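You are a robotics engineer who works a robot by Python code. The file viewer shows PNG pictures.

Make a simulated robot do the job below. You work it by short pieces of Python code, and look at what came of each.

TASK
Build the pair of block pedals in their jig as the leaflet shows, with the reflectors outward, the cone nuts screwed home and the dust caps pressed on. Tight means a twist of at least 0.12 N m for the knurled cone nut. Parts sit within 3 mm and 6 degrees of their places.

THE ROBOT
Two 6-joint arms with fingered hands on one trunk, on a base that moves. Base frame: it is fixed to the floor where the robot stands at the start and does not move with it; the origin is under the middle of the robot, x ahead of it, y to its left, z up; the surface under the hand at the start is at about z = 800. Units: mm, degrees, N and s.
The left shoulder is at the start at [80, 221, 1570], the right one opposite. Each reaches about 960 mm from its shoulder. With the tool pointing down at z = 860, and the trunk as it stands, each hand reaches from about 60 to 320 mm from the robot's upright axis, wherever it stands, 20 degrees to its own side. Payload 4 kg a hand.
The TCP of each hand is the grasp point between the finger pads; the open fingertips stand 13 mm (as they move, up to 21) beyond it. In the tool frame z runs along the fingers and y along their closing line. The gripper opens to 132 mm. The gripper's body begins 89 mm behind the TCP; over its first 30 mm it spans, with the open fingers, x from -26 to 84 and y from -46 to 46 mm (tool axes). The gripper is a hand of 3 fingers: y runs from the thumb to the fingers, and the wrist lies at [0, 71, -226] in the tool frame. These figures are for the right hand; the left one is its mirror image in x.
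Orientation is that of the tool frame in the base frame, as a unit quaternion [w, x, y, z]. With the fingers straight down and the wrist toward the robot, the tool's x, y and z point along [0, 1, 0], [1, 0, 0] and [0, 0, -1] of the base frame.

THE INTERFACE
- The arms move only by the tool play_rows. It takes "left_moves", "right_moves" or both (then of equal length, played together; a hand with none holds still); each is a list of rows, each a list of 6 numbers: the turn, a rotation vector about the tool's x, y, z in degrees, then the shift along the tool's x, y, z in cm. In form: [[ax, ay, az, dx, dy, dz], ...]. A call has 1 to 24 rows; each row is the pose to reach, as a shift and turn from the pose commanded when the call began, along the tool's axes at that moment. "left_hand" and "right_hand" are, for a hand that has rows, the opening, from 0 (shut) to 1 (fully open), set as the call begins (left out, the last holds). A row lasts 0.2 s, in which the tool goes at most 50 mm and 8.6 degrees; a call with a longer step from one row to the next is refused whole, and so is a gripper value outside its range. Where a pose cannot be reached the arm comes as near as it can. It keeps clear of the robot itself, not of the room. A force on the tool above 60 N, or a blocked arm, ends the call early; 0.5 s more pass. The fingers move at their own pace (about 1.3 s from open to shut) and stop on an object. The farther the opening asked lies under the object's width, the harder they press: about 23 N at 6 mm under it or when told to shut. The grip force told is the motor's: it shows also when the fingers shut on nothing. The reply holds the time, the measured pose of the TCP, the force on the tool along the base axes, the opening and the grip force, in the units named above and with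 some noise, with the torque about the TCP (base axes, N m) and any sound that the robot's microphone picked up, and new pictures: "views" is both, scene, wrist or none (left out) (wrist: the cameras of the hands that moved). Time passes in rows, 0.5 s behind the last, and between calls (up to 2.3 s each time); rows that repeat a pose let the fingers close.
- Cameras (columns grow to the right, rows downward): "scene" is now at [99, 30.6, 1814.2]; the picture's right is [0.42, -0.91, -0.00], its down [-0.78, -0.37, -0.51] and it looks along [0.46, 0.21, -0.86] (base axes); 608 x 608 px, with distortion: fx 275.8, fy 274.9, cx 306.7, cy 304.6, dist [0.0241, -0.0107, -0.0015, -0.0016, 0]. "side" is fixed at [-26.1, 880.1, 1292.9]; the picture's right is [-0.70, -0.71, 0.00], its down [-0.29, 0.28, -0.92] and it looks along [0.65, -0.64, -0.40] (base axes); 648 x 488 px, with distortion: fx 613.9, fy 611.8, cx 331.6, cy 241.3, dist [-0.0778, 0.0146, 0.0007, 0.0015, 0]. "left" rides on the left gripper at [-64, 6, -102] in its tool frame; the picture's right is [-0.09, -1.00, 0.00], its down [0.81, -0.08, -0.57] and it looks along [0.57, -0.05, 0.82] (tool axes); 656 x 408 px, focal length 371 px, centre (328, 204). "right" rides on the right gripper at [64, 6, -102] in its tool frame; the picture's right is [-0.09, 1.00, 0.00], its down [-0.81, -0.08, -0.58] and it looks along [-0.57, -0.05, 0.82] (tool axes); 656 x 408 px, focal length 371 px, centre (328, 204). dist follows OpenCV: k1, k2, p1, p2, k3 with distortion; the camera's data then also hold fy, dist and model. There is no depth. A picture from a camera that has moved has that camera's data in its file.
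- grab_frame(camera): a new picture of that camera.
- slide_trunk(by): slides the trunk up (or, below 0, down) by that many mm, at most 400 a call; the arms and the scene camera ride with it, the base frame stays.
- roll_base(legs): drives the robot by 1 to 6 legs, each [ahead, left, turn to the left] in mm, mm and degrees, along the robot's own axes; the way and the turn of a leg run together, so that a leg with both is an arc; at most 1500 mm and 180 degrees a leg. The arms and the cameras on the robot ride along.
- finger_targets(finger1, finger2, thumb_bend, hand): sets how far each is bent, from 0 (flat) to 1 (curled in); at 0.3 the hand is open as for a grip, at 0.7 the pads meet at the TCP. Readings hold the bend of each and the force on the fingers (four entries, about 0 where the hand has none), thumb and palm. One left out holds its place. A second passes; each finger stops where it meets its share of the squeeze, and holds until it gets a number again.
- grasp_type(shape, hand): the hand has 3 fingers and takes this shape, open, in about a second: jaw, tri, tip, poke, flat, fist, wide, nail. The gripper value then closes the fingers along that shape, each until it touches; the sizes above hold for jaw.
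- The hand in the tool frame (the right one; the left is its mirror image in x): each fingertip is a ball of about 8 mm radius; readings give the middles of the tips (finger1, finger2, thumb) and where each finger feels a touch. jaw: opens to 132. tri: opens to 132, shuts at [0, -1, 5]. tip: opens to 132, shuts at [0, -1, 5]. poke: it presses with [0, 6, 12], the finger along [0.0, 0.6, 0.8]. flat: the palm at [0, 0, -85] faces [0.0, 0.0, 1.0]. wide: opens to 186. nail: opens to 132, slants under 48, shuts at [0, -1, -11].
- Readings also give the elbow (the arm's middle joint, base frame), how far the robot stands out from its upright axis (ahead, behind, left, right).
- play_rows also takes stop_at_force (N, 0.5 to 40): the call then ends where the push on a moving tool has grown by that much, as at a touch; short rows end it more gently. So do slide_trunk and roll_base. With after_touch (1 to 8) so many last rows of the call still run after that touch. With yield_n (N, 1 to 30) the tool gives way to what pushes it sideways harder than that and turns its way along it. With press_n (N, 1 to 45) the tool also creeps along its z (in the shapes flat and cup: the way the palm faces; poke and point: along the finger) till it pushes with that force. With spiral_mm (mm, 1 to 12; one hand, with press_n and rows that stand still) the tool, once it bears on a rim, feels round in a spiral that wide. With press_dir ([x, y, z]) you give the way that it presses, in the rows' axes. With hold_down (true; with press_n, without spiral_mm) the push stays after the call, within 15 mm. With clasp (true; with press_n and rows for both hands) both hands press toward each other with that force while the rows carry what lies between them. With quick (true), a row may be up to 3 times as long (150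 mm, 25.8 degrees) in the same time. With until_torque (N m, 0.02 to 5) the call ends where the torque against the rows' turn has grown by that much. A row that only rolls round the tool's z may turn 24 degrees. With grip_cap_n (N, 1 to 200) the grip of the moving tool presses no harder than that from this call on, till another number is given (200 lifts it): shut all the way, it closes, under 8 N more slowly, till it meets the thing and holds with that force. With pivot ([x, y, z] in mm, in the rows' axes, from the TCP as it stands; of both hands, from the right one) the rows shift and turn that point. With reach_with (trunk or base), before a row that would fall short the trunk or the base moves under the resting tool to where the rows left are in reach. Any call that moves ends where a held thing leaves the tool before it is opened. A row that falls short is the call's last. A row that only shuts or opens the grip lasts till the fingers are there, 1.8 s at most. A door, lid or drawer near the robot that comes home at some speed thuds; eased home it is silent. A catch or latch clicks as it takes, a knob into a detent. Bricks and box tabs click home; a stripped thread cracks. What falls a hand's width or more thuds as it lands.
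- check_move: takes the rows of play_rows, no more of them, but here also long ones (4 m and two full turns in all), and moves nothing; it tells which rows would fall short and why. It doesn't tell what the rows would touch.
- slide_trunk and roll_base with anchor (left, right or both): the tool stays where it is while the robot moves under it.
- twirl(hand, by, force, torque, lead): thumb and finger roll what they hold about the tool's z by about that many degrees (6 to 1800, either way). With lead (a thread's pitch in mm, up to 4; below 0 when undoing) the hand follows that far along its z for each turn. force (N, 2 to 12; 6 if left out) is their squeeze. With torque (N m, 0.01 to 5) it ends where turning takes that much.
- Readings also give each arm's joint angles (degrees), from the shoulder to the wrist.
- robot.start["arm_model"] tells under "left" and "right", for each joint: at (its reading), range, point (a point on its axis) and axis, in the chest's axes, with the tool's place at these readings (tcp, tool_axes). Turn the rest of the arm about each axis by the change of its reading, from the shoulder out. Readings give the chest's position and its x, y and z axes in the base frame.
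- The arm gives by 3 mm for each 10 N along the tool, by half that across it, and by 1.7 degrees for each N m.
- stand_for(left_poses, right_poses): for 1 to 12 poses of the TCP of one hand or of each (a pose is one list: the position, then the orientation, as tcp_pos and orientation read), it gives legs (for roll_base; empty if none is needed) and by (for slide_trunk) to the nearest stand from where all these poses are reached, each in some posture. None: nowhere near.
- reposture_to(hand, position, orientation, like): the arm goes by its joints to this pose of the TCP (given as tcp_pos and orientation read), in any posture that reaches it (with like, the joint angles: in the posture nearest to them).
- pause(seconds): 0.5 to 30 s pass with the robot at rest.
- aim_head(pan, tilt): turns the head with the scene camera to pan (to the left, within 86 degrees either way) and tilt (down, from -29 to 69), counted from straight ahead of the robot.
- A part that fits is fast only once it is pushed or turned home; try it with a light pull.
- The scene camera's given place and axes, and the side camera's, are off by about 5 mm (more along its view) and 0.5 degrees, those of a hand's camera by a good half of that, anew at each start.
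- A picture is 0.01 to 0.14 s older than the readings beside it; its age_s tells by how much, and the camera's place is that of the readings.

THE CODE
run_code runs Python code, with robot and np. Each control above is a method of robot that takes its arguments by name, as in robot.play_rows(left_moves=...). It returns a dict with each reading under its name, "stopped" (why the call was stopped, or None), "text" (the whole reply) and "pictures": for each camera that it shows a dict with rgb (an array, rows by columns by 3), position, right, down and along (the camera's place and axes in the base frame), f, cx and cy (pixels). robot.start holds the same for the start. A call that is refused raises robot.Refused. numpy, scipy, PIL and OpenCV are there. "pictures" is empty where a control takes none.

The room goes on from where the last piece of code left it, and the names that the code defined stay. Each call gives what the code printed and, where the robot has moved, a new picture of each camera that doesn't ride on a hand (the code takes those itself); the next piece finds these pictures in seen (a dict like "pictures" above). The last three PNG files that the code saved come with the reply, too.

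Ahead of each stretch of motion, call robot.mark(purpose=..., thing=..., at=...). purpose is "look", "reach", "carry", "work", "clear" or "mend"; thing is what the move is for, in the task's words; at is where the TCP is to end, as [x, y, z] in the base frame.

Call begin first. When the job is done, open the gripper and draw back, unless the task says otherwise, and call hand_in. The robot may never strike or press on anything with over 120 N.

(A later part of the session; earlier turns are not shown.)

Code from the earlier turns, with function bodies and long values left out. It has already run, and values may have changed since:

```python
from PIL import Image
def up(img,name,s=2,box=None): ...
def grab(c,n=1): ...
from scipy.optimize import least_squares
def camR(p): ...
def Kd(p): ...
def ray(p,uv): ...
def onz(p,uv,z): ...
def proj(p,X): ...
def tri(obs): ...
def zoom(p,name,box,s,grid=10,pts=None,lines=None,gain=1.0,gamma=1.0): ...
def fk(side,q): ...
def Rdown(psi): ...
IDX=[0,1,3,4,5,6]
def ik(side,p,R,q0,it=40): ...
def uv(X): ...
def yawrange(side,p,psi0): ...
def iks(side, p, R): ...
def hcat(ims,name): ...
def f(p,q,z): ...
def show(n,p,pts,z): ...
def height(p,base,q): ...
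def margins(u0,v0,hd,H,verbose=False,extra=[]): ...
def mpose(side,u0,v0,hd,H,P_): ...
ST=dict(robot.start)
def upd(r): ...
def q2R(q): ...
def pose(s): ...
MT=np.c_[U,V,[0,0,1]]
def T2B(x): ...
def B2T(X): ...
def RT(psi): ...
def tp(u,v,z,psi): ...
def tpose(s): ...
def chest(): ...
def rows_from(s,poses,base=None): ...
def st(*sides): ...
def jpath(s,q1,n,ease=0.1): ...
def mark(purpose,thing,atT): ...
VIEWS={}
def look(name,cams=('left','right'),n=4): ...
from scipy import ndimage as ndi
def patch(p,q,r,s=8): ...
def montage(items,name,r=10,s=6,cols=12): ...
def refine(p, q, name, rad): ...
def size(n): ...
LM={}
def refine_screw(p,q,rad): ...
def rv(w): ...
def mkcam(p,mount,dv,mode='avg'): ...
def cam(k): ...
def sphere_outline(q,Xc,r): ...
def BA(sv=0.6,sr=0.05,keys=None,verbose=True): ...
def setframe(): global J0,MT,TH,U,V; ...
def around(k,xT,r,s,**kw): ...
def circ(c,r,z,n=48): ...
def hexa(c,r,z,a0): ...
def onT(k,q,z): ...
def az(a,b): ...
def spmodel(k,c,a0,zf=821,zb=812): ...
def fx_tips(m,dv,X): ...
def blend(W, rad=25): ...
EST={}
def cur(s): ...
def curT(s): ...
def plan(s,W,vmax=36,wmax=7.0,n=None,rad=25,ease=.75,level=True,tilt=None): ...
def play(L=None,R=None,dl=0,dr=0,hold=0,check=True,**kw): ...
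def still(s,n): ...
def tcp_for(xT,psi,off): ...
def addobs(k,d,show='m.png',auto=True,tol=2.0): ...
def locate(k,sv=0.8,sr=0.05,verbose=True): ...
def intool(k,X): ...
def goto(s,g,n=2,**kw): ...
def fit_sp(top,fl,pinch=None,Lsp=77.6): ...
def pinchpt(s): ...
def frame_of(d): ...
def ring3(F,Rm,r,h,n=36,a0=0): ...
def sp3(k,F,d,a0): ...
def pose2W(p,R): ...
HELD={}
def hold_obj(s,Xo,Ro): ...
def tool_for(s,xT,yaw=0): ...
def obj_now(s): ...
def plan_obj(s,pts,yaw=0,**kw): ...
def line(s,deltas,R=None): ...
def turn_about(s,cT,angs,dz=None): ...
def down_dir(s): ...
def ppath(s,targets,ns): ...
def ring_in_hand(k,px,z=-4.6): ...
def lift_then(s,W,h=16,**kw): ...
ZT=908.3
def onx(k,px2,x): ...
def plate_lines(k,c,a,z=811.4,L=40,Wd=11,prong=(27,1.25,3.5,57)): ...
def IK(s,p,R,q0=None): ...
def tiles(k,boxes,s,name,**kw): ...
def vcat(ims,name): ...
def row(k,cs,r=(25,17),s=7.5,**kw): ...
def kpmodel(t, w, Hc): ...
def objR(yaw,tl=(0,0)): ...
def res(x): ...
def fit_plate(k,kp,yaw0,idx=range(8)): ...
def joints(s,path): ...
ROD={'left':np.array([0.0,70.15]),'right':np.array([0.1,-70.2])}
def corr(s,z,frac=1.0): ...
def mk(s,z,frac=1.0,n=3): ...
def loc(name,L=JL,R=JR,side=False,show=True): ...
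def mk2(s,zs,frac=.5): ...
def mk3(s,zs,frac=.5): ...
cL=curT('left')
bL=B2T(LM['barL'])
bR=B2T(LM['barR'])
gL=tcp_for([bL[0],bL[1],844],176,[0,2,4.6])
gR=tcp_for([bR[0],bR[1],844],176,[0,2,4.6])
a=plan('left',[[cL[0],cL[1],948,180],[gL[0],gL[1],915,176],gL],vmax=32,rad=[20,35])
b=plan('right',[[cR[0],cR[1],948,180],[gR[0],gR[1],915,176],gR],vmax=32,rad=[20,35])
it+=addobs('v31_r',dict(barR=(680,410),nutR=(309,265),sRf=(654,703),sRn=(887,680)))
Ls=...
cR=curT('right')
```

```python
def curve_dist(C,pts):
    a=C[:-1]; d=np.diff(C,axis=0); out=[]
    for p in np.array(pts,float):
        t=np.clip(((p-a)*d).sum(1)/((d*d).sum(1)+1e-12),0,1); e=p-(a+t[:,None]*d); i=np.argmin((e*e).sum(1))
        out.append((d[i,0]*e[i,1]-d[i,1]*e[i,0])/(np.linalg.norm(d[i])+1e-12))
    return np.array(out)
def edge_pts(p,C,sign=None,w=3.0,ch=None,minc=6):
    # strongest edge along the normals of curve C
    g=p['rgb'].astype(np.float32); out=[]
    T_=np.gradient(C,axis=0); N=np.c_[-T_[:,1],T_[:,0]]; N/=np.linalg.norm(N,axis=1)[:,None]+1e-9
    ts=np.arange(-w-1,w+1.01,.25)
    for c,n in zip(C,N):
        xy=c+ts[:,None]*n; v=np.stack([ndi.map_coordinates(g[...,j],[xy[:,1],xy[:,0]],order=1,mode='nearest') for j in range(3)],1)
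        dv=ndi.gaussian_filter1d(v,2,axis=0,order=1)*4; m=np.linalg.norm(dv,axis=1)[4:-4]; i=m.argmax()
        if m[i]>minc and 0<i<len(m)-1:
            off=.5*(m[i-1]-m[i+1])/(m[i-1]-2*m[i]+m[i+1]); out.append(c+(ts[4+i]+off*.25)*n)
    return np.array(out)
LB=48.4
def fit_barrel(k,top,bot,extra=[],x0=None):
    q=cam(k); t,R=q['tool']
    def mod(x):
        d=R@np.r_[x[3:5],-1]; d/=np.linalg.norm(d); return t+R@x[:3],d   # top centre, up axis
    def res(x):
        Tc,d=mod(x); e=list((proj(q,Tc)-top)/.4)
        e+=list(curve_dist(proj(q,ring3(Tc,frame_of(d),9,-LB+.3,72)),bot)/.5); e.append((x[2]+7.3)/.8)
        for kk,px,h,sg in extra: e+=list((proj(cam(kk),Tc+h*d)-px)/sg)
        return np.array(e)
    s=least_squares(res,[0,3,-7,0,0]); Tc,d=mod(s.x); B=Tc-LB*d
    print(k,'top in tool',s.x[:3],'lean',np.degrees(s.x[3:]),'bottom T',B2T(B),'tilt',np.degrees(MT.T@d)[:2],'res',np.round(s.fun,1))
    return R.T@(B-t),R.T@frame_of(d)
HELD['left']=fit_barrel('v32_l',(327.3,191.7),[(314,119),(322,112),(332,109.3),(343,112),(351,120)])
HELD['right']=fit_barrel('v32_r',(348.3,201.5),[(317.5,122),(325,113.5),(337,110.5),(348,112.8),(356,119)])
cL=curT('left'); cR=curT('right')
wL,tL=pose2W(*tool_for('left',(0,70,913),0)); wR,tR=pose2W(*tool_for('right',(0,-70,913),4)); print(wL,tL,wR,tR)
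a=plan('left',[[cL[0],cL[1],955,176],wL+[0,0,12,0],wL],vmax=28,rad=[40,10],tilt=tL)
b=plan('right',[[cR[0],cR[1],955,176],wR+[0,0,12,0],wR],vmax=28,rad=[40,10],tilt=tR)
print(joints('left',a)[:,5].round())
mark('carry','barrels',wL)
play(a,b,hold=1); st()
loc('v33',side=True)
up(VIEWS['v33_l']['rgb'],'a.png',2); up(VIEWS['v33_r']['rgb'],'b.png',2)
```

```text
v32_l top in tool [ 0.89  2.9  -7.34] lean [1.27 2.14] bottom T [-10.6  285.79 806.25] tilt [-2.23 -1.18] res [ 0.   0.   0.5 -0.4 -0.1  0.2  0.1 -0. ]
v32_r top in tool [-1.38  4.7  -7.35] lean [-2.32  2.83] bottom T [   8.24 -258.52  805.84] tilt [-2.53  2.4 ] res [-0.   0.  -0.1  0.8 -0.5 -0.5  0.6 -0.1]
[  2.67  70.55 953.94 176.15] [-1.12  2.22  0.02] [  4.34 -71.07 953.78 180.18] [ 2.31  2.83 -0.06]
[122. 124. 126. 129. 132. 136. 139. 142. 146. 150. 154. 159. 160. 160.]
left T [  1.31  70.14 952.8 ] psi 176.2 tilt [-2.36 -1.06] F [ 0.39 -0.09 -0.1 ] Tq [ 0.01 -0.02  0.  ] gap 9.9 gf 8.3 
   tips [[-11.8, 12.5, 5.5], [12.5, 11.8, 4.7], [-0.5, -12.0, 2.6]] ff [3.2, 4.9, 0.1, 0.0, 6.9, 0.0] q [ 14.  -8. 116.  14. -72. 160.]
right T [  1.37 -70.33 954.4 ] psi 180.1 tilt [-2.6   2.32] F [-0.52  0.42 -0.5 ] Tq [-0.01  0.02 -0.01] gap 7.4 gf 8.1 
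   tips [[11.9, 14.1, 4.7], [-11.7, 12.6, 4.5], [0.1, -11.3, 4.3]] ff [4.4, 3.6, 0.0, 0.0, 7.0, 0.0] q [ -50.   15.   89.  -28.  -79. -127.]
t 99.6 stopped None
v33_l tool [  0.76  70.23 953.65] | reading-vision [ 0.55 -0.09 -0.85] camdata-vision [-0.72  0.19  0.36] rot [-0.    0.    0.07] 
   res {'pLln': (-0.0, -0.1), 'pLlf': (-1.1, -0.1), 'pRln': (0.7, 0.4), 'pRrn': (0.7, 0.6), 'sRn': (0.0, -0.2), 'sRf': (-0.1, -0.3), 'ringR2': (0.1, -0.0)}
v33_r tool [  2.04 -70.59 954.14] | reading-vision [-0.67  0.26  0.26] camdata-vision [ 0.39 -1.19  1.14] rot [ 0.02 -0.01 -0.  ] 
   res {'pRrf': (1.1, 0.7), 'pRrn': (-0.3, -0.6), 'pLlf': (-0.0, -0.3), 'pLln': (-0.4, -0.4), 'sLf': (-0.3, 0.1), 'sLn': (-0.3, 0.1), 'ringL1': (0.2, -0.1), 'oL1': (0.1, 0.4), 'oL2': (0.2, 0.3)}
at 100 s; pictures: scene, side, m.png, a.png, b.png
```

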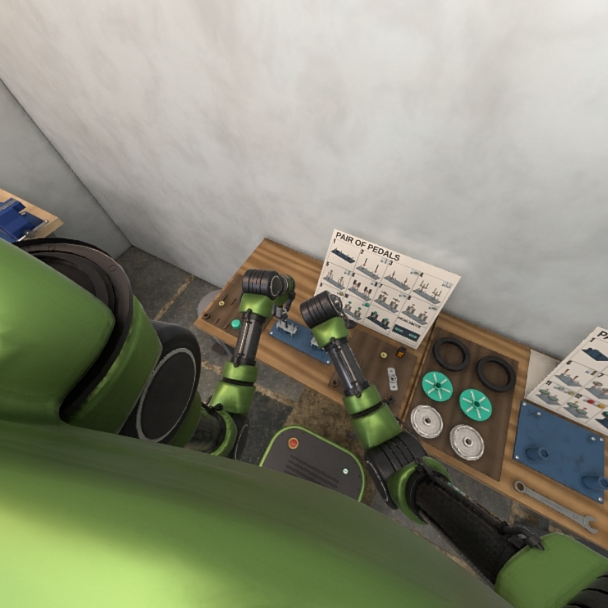

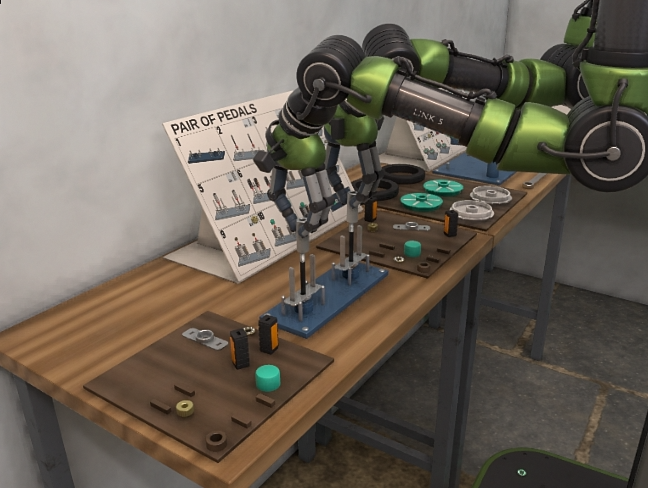

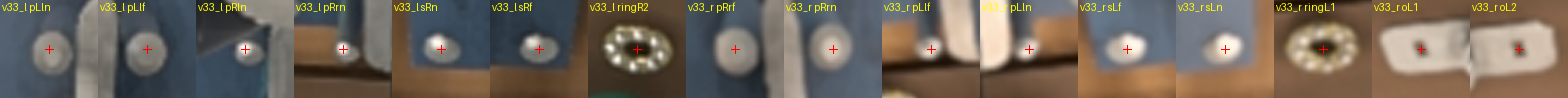

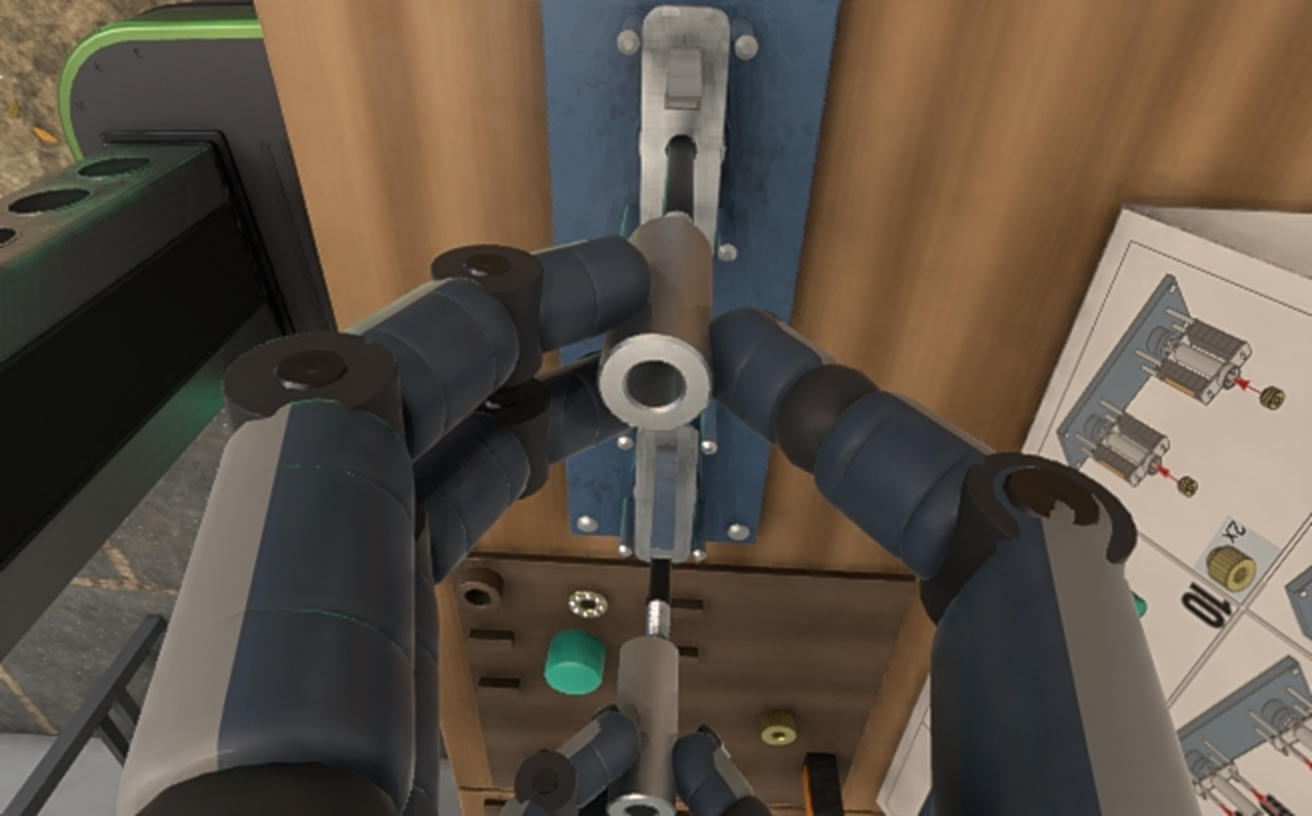

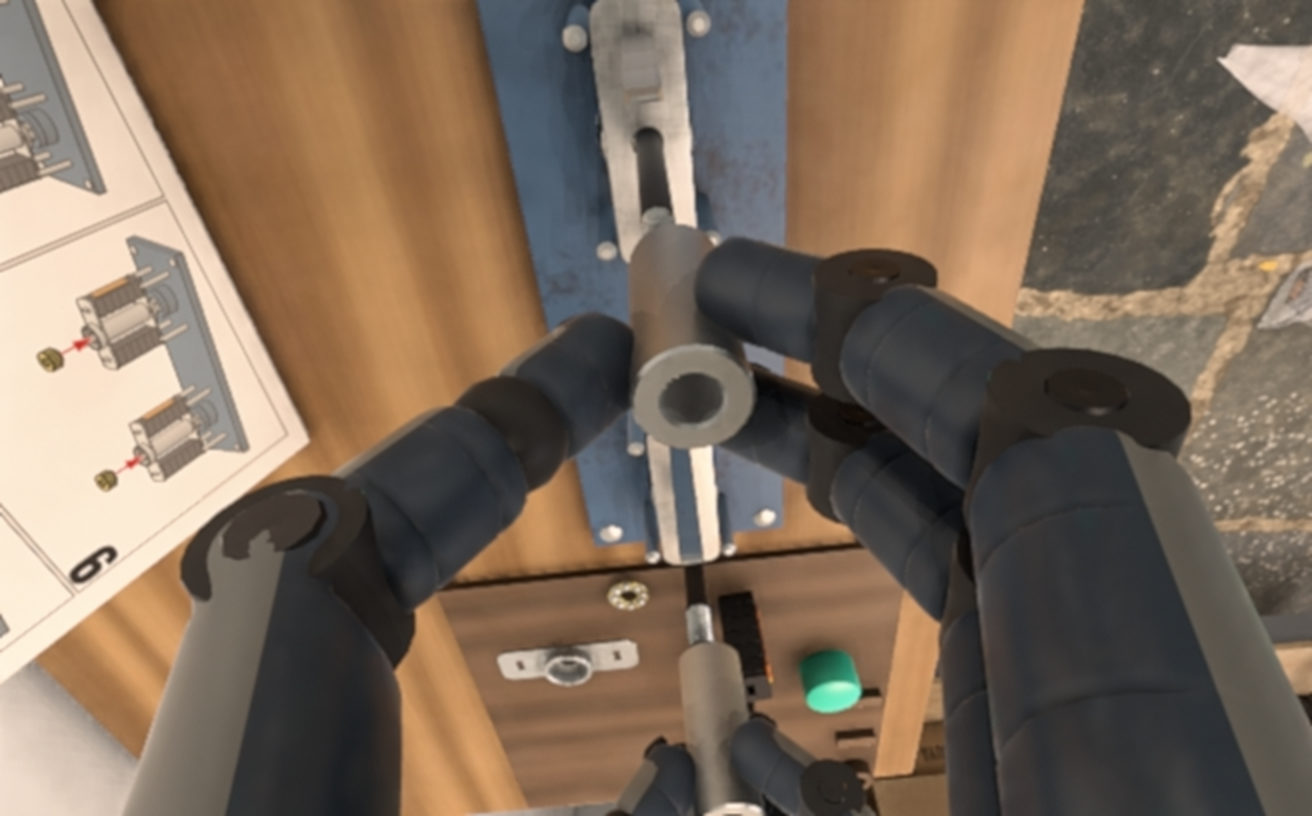

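```python
def objX(s): t,R=cur(s); return t+R@HELD[s][0],R@HELD[s][1]
def near_arc(q,Xc,Rm,r,h,span=70,n=17):
    w=Rm.T@(q['position']-Xc); a0=np.arctan2(w[1],w[0]); t=a0+np.radians(np.linspace(-span,span,n))
    return proj(q,Xc+np.c_[r*np.cos(t),r*np.sin(t),np.full(n,h)]@Rm.T)
ims=[]
for s,k,ko,v in(('left','v33_l','v33_r',70),('right','v33_r','v33_l',-70)):
    B,Rm=objX(s)
    for kk,r in((k,(40,35,100)),(ko,(25,25,50))):
        q=cam(kk); c=proj(q,B)
        ims.append(zoom(q,None,(c[0]-r[0],c[1]-r[1],c[0]+r[0],c[1]+r[2]),380/(2*r[0]),grid=5 if kk==ko else 10,gamma=.8,lines=[near_arc(q,B,Rm,9,.3,90),proj(q,ring3(B,Rm,9,LB)),near_arc(q,T2B([0,v,0]),MT,4,ZT-15,90)]))
hcat(ims,'a.png'); print(obj_now('left'),obj_now('right'))
```

```text
(array([ -1.88,  69.66, 912.7 ]), array([-0.04,  0.02]), np.float64(0.07526787345381826)) (array([ -2.18, -69.56, 913.35]), array([-0.17,  0.08]), np.float64(3.8804054606206453))
at 100 s; pictures: a.png
```

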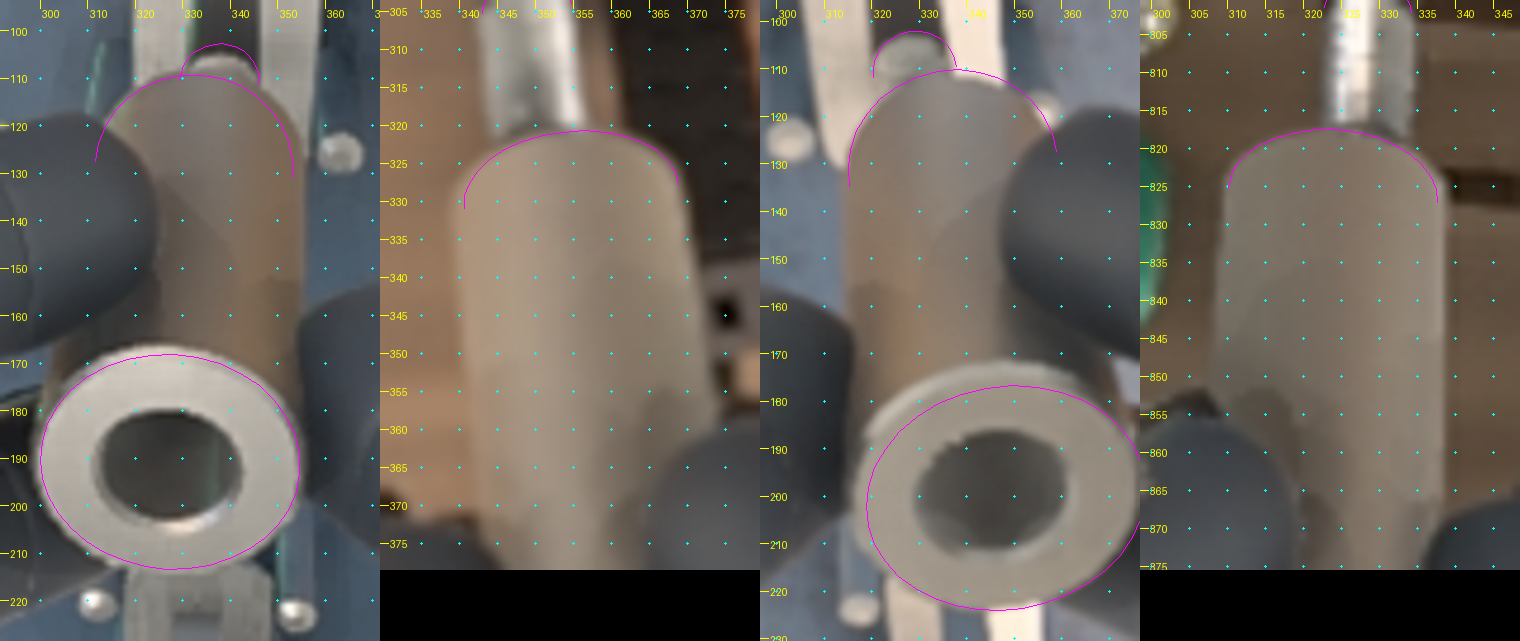

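```python
HELD['right']=fit_barrel('v33_r',(346.3,199),[(317.5,123),(326,114.5),(336,112),(347,114.5),(355,121)])
HELD['left']=fit_barrel('v33_l',(327.5,191.3),[(314,118.5),(322,111.5),(332,109),(343,112),(351.5,120)])
def insert(s,xy,zs,yaw=None,frac=.75):
    o,tl,y=obj_now(s); y=y if yaw is None else yaw
    tgt=o[:2]+(np.array(xy)-o[:2])*frac
    return [tool_for(s,(*tgt,z),y) for z in zs]
zs=[912.5,911,909,906,902]+list(np.arange(897,843,-5))+[840,838,836,834]
mark('carry','barrels',B2T(tool_for('left',(0,70,838),0)[0]))
play(insert('left',ROD['left'],zs),insert('right',ROD['right'],zs),hold=1,stop_at_force=3.5); st()
loc('v34',L=['pLln','pLlf','pRln','sRn','sRf','ringR2'],R=['pRrf','pRrn','pLrn','sLf','sLn','ringL1'],side=True)
print(obj_now('left'),obj_now('right'))
hcat([zoom(VIEWS[k],None,(230,10,430,405),2.6,grid=10,gamma=0.8) for k in('v34_l','v34_r')],'a.png')
```

```text
v33_r top in tool [-0.43  4.16 -7.29] lean [-0.13  2.59] bottom T [ -1.84 -68.66 913.26] tilt [ 0.07 -2.11] res [-0.  -0.  -0.4  0.5  0.1 -0.4  0.1  0. ]
v33_l top in tool [ 0.7   2.85 -7.39] lean [1.22 2.06] bottom T [ -1.89  69.82 912.75] tilt [0.04 0.06] res [-0.   0.   0.6 -0.2 -0.1 -0.4  0.7 -0.1]
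>> ["stopped in row 21 (left hand): the force on the tool changed by as much as was asked; the commanded pose now lies on the row's line, as far along as the tool got"]
left T [  4.56  70.96 879.7 ] psi 176.1 tilt [-2.2  -1.08] F [ 0.29 -0.06  0.2 ] Tq [-0.05 -0.01 -0.05] gap 9.9 gf 8.6 
   tips [[-11.8, 12.5, 5.5], [12.0, 11.2, 4.9], [-0.1, -12.4, 3.9]] ff [3.4, 5.4, 0.0, 0.0, 7.1, 0.1] q [ 14.  -9. 104.  16. -60. 156.]
right T [  3.61 -70.41 880.5 ] psi 179.9 tilt [-2.9   0.32] F [ 0.96 -1.23  1.4 ] Tq [-0.   -0.02  0.01] gap 7.4 gf 8.2 
   tips [[11.9, 14.1, 4.7], [-11.7, 12.6, 4.5], [0.1, -11.3, 4.3]] ff [5.2, 3.8, 0.1, 0.0, 7.4, 0.0] q [ -50.   16.   75.  -31.  -69. -121.]
t 104.4 stopped stopped in row 21 (left hand): the force on the tool changed by as much as was asked; the commanded pose now lies on the row's line, as far along as the tool got
v34_l tool [  3.2   72.55 879.64] | reading-vision [ 1.36 -1.59  0.06] camdata-vision [ 0.41 -0.01 -0.2 ] rot [-0.01  0.01  0.08] 
   res {'pLln': (-0.2, 0.2), 'pLlf': (-0.4, -0.4), 'pRln': (1.3, 0.5), 'sRn': (0.6, -1.3), 'sRf': (0.4, -0.4), 'ringR2': (-2.1, 1.5)}
v34_r tool [  3.65 -69.35 878.7 ] | reading-vision [-0.04 -1.06  1.8 ] camdata-vision [ 1.19 -1.4   1.39] rot [ 0.    0.   -0.04] 
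   res {'pRrf': (0.6, -0.0), 'pRrn': (-0.0, 0.1), 'pLrn': (-0.8, -0.0), 'sLf': (-0.6, -0.9), 'sLn': (-0.1, 0.1), 'ringL1': (0.7, 0.5)}
(array([  0.54,  72.13, 838.75]), array([0.06, 0.09]), np.float64(-0.03083186653888528)) (array([ -0.43, -68.84, 837.8 ]), array([ 0.35, -0.12]), np.float64(-0.0975879889602208))
at 104 s; pictures: scene, side, m.png, a.png
```

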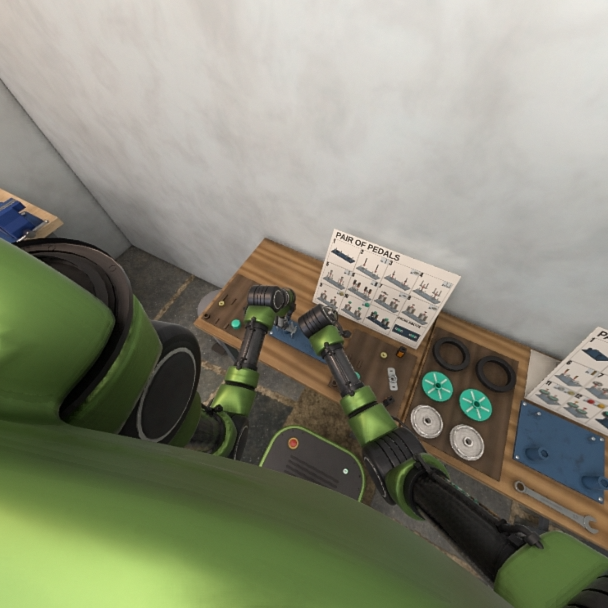

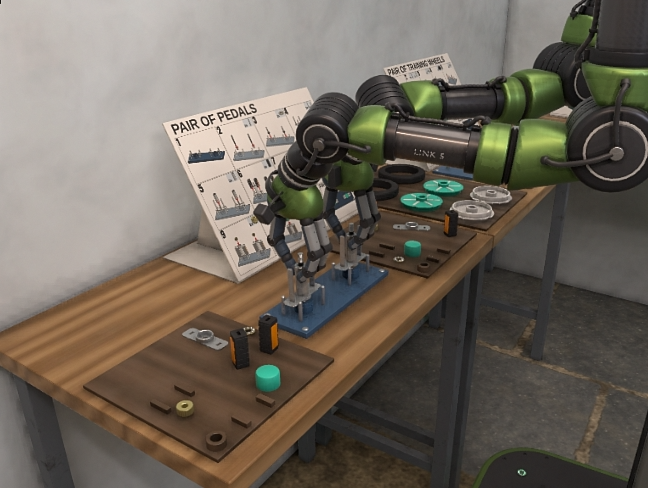

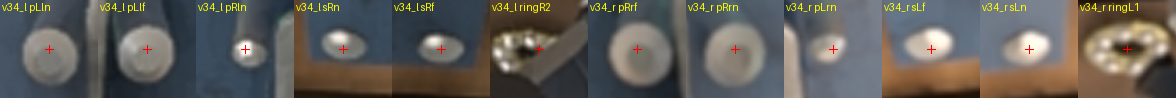

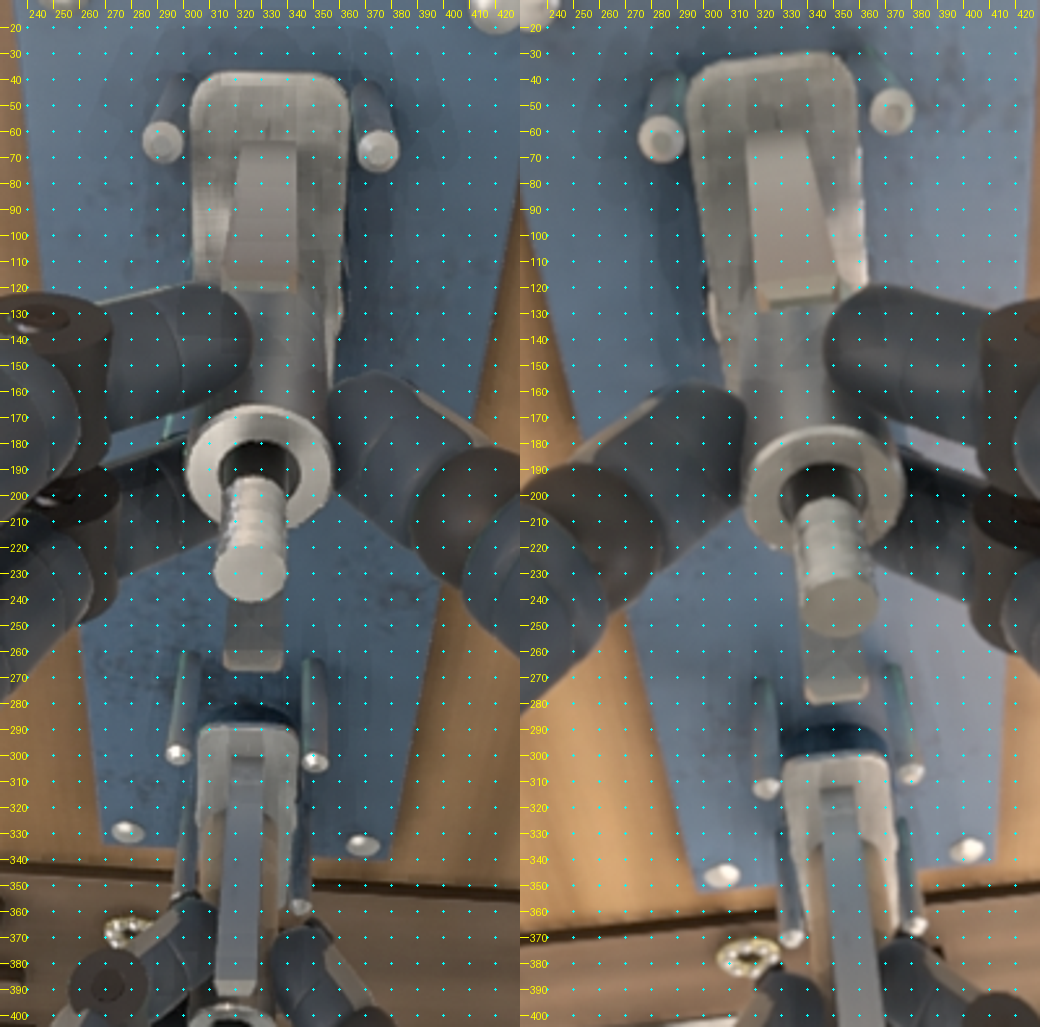

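```python
def slot_fit(k,pts,z=855.5):
    X_=np.array([onT(k,np.array(p),z) for p in pts]); print(k,X_.mean(0),[tuple(np.round(az(X_[i],X_[(i+1)%4]),1).tolist()) for i in range(4)])
h=lambda L:[(x/2-.25,y/2-.25) for x,y in L]
slot_fit('v15_l',h([(836,94),(916,130),(895,169),(816,136)]))
slot_fit('v15_r',h([(501,185),(599,193),(597,235),(500,228)]))
def blk_lines(k,c,n,z0=806.5,a=9,b=10,H=49,Ro=None,Xo=None):
    q=cam(k); Ro=objR(n) if Ro is None else Ro; Xo=T2B([c[0],c[1],z0+H]) if Xo is None else Xo
    F=lambda L:proj(q,Xo+np.array(L,float)@Ro.T)
    sq=lambda a,b,h:[(a,b,h),(-a,b,h),(-a,-b,h),(a,-b,h),(a,b,h)]
    return [F(sq(a,b,0)),F(sq(a,b,-H)),F(sq(1.7,4.4,0)),F([(a+.8,8,-4),(a+.8,-8,-4),(a+.8,-8,-H+4),(a+.8,8,-H+4),(a+.8,8,-4)])]
BL={'LA':(B2T(LM['bLA'])[:2],59),'LB':(B2T(LM['bLB'])[:2],189),'R1':(B2T(LM['bR1'])[:2],56),'R2':(np.array([113.,-326]),180)}
def bview(k,n,r,s,dz=0):
    c,a=BL[n]; return around(k,(c[0],c[1],840+dz),r,s,grid=10,gamma=.55,lines=blk_lines(k,c,a))
hcat([bview('v15_l','LB',75,3.4,12),bview('v15_r','R1',85,3,5),bview('v31_l','LA',64,4)],'a.png')
hcat([bview('v21_l','LA',50,5),bview('v21_r','R2',55,4.5),bview('v31_side','R2',22,11,-8)],'b.png')
for v in(97,43): print(v,[np.round(IK('left',*tp(0,v,z,180))[0][IDX]) for z in(880,945)])
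```

```text
v15_l [-21.3  182.48 855.5 ] [(-84.2, 9.1), (-171.9, 4.1), (96.5, 9.2), (7.6, 4.2)]
v15_r [ -68.43 -342.35  855.5 ] [(144.7, 9.0), (54.2, 4.1), (-34.9, 9.2), (-128.7, 4.2)]
97 [array([ 18., -10., 104.,  15., -58., 156.]), array([ 18.,  -9., 115.,  14., -68., 159.])]
43 [array([  8., -12., 106.,   8., -56., 167.]), array([  8., -11., 117.,   8., -66., 168.])]
at 104 s; pictures: a.png, b.png
```

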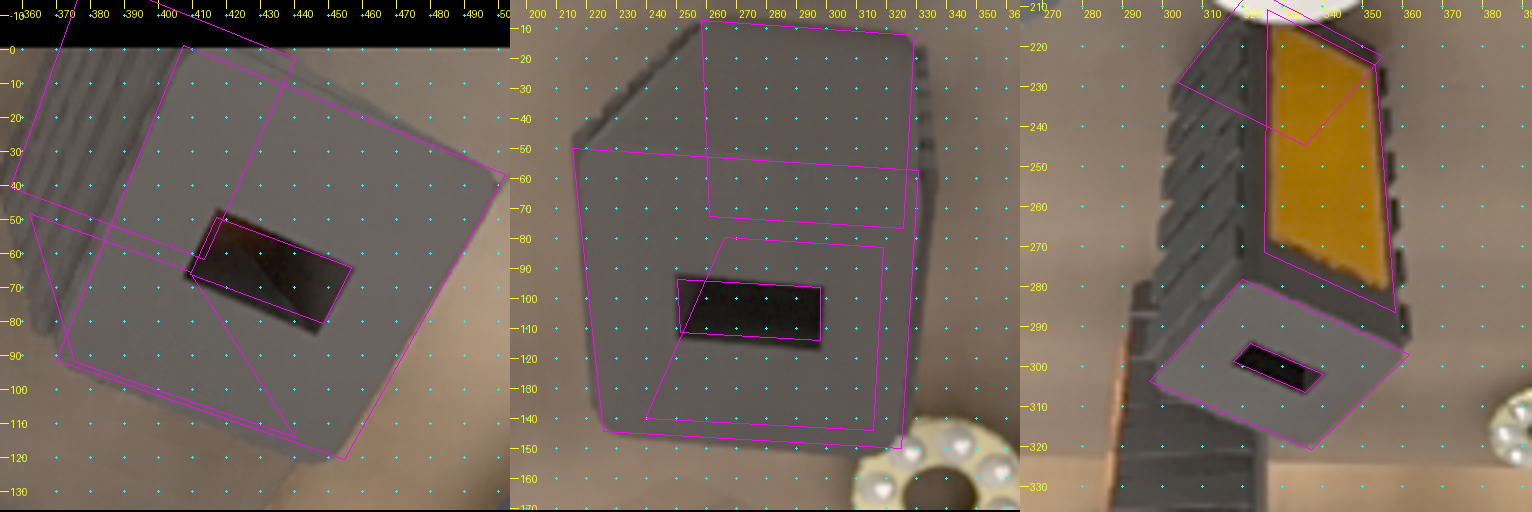

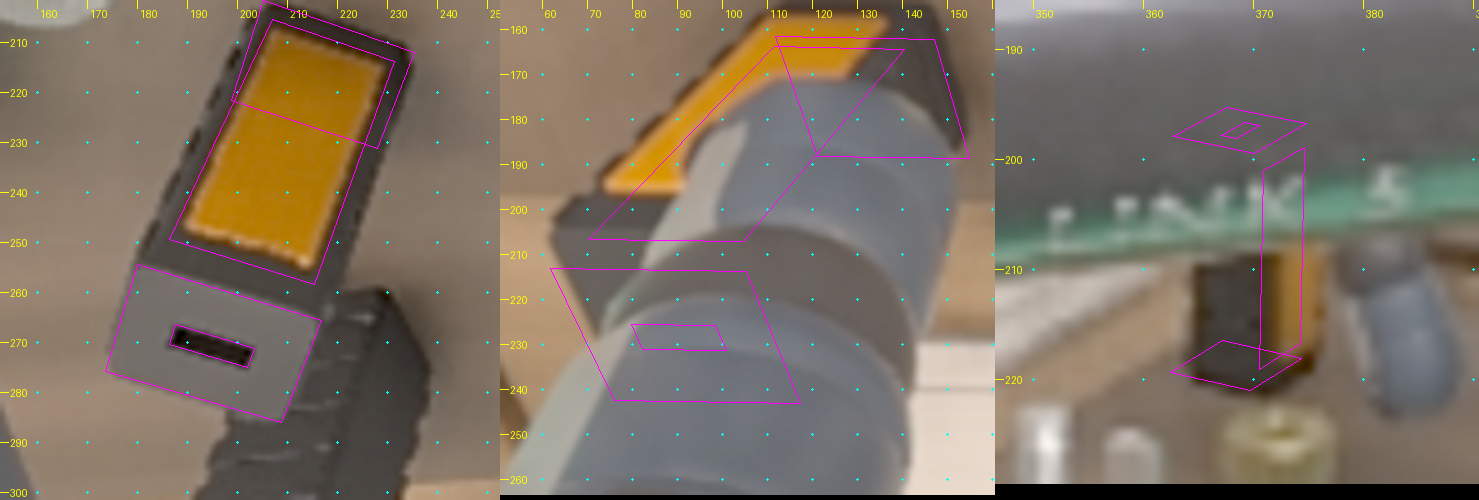

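```python
import inspect
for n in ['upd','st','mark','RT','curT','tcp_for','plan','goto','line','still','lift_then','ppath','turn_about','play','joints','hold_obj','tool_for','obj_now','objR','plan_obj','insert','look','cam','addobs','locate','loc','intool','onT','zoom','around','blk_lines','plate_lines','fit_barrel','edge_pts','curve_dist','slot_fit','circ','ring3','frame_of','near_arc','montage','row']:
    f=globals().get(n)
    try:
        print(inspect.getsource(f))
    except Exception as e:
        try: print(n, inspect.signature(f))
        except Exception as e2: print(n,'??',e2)
print(BL); print(LM)
```

```text
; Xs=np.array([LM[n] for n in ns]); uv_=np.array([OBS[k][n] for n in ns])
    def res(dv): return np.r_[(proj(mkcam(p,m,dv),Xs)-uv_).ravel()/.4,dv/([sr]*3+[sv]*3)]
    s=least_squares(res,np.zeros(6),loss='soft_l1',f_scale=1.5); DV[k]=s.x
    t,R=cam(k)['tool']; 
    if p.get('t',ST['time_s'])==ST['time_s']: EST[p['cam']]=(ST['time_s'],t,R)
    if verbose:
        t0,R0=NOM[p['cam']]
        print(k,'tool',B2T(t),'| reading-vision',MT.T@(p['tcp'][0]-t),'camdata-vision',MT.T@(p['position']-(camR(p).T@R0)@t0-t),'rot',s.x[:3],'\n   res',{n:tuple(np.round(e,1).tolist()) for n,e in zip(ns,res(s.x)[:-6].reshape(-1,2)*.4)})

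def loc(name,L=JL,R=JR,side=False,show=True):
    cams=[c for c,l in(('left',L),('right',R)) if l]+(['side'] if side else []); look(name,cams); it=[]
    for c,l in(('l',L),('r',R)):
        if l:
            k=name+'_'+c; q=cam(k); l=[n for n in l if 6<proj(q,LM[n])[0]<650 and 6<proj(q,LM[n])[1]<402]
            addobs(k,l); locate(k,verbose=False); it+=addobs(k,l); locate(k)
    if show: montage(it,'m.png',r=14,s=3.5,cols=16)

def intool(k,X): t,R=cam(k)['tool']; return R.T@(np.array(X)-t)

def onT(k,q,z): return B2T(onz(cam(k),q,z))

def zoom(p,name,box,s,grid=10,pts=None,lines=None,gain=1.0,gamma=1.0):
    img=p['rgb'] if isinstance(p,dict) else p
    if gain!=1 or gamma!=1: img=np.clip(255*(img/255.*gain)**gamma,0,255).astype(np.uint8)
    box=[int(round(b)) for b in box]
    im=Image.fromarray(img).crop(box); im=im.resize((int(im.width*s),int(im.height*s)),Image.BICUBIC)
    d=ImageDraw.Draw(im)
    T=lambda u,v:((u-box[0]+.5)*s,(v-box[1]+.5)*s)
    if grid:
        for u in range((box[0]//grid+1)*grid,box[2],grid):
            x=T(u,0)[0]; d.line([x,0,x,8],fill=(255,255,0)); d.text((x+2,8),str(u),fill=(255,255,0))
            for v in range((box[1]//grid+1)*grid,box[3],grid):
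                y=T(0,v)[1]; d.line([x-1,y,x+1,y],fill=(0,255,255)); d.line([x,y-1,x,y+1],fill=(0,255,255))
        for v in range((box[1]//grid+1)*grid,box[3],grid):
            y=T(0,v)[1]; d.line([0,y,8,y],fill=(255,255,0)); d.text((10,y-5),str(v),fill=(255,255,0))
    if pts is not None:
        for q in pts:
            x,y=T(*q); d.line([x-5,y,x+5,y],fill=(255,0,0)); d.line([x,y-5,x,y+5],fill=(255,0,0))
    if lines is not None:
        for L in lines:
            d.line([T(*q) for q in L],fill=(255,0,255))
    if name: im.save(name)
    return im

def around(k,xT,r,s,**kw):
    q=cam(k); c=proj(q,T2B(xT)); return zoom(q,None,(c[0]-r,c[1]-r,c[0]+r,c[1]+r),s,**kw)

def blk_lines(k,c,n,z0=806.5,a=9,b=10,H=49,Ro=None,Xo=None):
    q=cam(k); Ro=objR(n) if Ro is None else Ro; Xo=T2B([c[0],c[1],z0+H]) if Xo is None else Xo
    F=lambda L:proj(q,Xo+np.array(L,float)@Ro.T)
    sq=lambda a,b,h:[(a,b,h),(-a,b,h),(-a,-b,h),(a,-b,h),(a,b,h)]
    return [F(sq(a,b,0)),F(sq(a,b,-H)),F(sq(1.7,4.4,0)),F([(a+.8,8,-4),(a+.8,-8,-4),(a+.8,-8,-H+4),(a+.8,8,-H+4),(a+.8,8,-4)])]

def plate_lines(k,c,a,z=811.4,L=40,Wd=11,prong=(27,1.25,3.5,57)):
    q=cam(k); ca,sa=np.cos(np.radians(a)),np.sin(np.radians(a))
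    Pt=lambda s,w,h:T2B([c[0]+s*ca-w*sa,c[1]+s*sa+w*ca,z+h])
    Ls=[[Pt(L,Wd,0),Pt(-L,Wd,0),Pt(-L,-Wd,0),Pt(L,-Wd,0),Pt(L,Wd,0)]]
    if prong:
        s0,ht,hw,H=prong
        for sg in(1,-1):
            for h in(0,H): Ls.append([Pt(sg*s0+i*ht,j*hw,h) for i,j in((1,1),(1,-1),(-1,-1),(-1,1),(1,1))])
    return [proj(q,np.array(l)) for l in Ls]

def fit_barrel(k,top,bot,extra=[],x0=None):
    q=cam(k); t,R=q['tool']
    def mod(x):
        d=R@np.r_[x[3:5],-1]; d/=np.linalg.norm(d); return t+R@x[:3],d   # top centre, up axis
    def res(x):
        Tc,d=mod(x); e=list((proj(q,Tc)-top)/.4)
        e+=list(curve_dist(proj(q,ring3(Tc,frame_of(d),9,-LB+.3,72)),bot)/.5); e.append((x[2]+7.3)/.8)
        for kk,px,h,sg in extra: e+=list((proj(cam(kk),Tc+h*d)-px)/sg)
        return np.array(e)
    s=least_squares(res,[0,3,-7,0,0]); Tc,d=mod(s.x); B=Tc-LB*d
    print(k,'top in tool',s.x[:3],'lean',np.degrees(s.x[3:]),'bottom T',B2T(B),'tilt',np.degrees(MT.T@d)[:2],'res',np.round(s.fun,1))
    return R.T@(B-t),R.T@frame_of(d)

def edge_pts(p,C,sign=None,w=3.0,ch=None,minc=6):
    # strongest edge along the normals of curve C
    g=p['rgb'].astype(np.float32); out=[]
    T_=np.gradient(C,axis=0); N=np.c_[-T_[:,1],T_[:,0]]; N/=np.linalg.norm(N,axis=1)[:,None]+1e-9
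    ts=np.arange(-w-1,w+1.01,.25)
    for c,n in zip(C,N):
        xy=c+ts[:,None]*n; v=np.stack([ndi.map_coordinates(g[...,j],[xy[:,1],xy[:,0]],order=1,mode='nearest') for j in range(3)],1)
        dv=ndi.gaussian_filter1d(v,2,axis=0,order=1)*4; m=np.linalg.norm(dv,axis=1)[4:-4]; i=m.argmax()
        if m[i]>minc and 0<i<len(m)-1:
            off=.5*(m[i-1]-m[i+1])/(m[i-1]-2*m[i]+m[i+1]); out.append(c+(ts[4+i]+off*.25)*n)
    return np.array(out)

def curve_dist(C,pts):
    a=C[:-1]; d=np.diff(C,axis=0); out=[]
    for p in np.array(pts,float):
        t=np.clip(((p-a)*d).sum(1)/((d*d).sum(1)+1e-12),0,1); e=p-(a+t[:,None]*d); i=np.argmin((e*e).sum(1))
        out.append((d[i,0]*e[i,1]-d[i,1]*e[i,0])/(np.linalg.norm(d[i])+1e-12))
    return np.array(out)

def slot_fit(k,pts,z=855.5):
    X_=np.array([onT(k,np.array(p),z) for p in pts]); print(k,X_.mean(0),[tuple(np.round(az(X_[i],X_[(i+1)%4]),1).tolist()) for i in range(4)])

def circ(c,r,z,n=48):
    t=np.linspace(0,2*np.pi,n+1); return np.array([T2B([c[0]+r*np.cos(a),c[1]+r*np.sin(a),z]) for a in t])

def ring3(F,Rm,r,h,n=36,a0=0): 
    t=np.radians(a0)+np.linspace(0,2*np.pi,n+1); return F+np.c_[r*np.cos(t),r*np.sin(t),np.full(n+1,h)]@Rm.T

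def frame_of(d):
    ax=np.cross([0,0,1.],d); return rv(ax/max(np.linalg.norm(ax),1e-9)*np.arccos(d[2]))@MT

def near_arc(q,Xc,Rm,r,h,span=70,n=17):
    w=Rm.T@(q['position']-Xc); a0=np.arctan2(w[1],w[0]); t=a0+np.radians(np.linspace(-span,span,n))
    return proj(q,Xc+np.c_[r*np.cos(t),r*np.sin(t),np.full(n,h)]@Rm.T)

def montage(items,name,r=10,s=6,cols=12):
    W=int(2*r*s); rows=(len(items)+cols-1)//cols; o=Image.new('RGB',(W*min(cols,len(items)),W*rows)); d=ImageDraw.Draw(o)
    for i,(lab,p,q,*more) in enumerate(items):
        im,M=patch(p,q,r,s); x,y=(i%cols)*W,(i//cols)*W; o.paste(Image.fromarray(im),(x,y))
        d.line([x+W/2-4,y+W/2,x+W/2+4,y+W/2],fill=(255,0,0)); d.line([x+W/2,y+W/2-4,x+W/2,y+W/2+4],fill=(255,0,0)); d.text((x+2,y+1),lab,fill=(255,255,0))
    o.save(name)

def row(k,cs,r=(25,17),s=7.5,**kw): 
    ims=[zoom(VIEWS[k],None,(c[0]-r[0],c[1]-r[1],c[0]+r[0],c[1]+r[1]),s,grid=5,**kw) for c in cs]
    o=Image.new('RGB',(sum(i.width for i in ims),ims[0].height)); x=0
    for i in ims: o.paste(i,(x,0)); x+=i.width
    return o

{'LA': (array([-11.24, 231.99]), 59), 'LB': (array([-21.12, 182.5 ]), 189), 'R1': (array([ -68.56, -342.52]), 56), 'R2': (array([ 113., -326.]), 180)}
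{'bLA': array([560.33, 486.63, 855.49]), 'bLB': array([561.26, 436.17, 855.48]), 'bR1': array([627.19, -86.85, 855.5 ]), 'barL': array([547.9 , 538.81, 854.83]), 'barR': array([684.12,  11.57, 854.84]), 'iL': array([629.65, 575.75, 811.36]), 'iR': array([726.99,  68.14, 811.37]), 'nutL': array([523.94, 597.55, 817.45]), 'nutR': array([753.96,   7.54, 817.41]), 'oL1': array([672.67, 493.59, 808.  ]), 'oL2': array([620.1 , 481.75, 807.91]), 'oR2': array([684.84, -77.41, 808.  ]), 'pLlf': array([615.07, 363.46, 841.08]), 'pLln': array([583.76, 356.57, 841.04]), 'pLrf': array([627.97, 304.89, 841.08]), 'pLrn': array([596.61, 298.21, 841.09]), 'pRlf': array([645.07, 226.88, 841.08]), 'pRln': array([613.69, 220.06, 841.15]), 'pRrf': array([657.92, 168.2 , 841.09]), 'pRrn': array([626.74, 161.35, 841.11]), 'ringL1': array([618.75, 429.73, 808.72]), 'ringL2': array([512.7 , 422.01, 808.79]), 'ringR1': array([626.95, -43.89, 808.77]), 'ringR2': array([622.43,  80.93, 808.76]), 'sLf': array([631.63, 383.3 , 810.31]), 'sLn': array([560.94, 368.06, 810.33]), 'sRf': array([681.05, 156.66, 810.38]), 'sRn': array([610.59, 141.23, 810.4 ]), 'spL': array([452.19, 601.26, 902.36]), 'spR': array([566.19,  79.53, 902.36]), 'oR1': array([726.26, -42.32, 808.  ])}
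at 104 s; pictures: none, as the robot has not moved
```

```python
look('v35',['left','right','side','scene'])
print([k for k in VIEWS if k.startswith('v35')])
hcat([Image.fromarray(VIEWS['v35_l']['rgb']),Image.fromarray(VIEWS['v35_r']['rgb'])]).save('a.png') if True else None
zoom(VIEWS['v35_side'],'b.png',(0,0,648,488),2,grid=0)
st('left','right')
```

```text
['v35_l', 'v35_r', 'v35_side', 'v35_scene']
Traceback (most recent call last):
  File "code84", line 3, in <module>
    hcat([Image.fromarray(VIEWS['v35_l']['rgb']),Image.fromarray(VIEWS['v35_r']['rgb'])]).save('a.png') if True else None
    ~~~~^^^^^^^^^^^^^^^^^^^^^^^^^^^^^^^^^^^^^^^^^^^^^^^^^^^^^^^^^^^^^^^^^^^^^^^^^^^^^^^^^
TypeError: hcat() missing 1 required positional argument: 'name'
at 104 s; pictures: none, as the robot has not moved
```

```python
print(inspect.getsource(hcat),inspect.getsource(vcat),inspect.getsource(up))
hcat([Image.fromarray(VIEWS['v35_l']['rgb']),Image.fromarray(VIEWS['v35_r']['rgb'])],'a.png')
zoom(VIEWS['v35_side'],'b.png',(0,0,648,488),2,grid=0)
zoom(VIEWS['v35_scene'],'c.png',(150,100,460,400),4,grid=0)
st('left','right')
```

```text
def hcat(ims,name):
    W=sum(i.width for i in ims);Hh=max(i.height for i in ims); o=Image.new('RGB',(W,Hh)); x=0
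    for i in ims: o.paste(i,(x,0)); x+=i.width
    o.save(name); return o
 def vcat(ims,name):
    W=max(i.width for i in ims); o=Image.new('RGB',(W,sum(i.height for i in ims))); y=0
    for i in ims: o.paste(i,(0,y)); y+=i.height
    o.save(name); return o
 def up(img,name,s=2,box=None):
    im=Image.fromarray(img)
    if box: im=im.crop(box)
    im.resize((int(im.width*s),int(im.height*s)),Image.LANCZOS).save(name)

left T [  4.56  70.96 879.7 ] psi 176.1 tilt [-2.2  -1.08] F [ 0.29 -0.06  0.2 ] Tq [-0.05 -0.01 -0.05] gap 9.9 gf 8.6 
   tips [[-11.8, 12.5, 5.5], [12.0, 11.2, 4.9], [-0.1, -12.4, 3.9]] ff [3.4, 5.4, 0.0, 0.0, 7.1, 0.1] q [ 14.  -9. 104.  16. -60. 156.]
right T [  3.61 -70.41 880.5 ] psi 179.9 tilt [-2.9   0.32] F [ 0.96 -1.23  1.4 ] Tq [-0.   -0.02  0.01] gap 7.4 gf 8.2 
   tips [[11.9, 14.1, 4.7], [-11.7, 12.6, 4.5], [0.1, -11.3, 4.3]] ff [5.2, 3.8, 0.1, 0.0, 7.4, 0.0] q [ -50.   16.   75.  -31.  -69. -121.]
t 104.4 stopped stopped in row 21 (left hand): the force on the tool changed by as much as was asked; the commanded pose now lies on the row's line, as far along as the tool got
at 104 s; pictures: a.png, b.png, c.png
```

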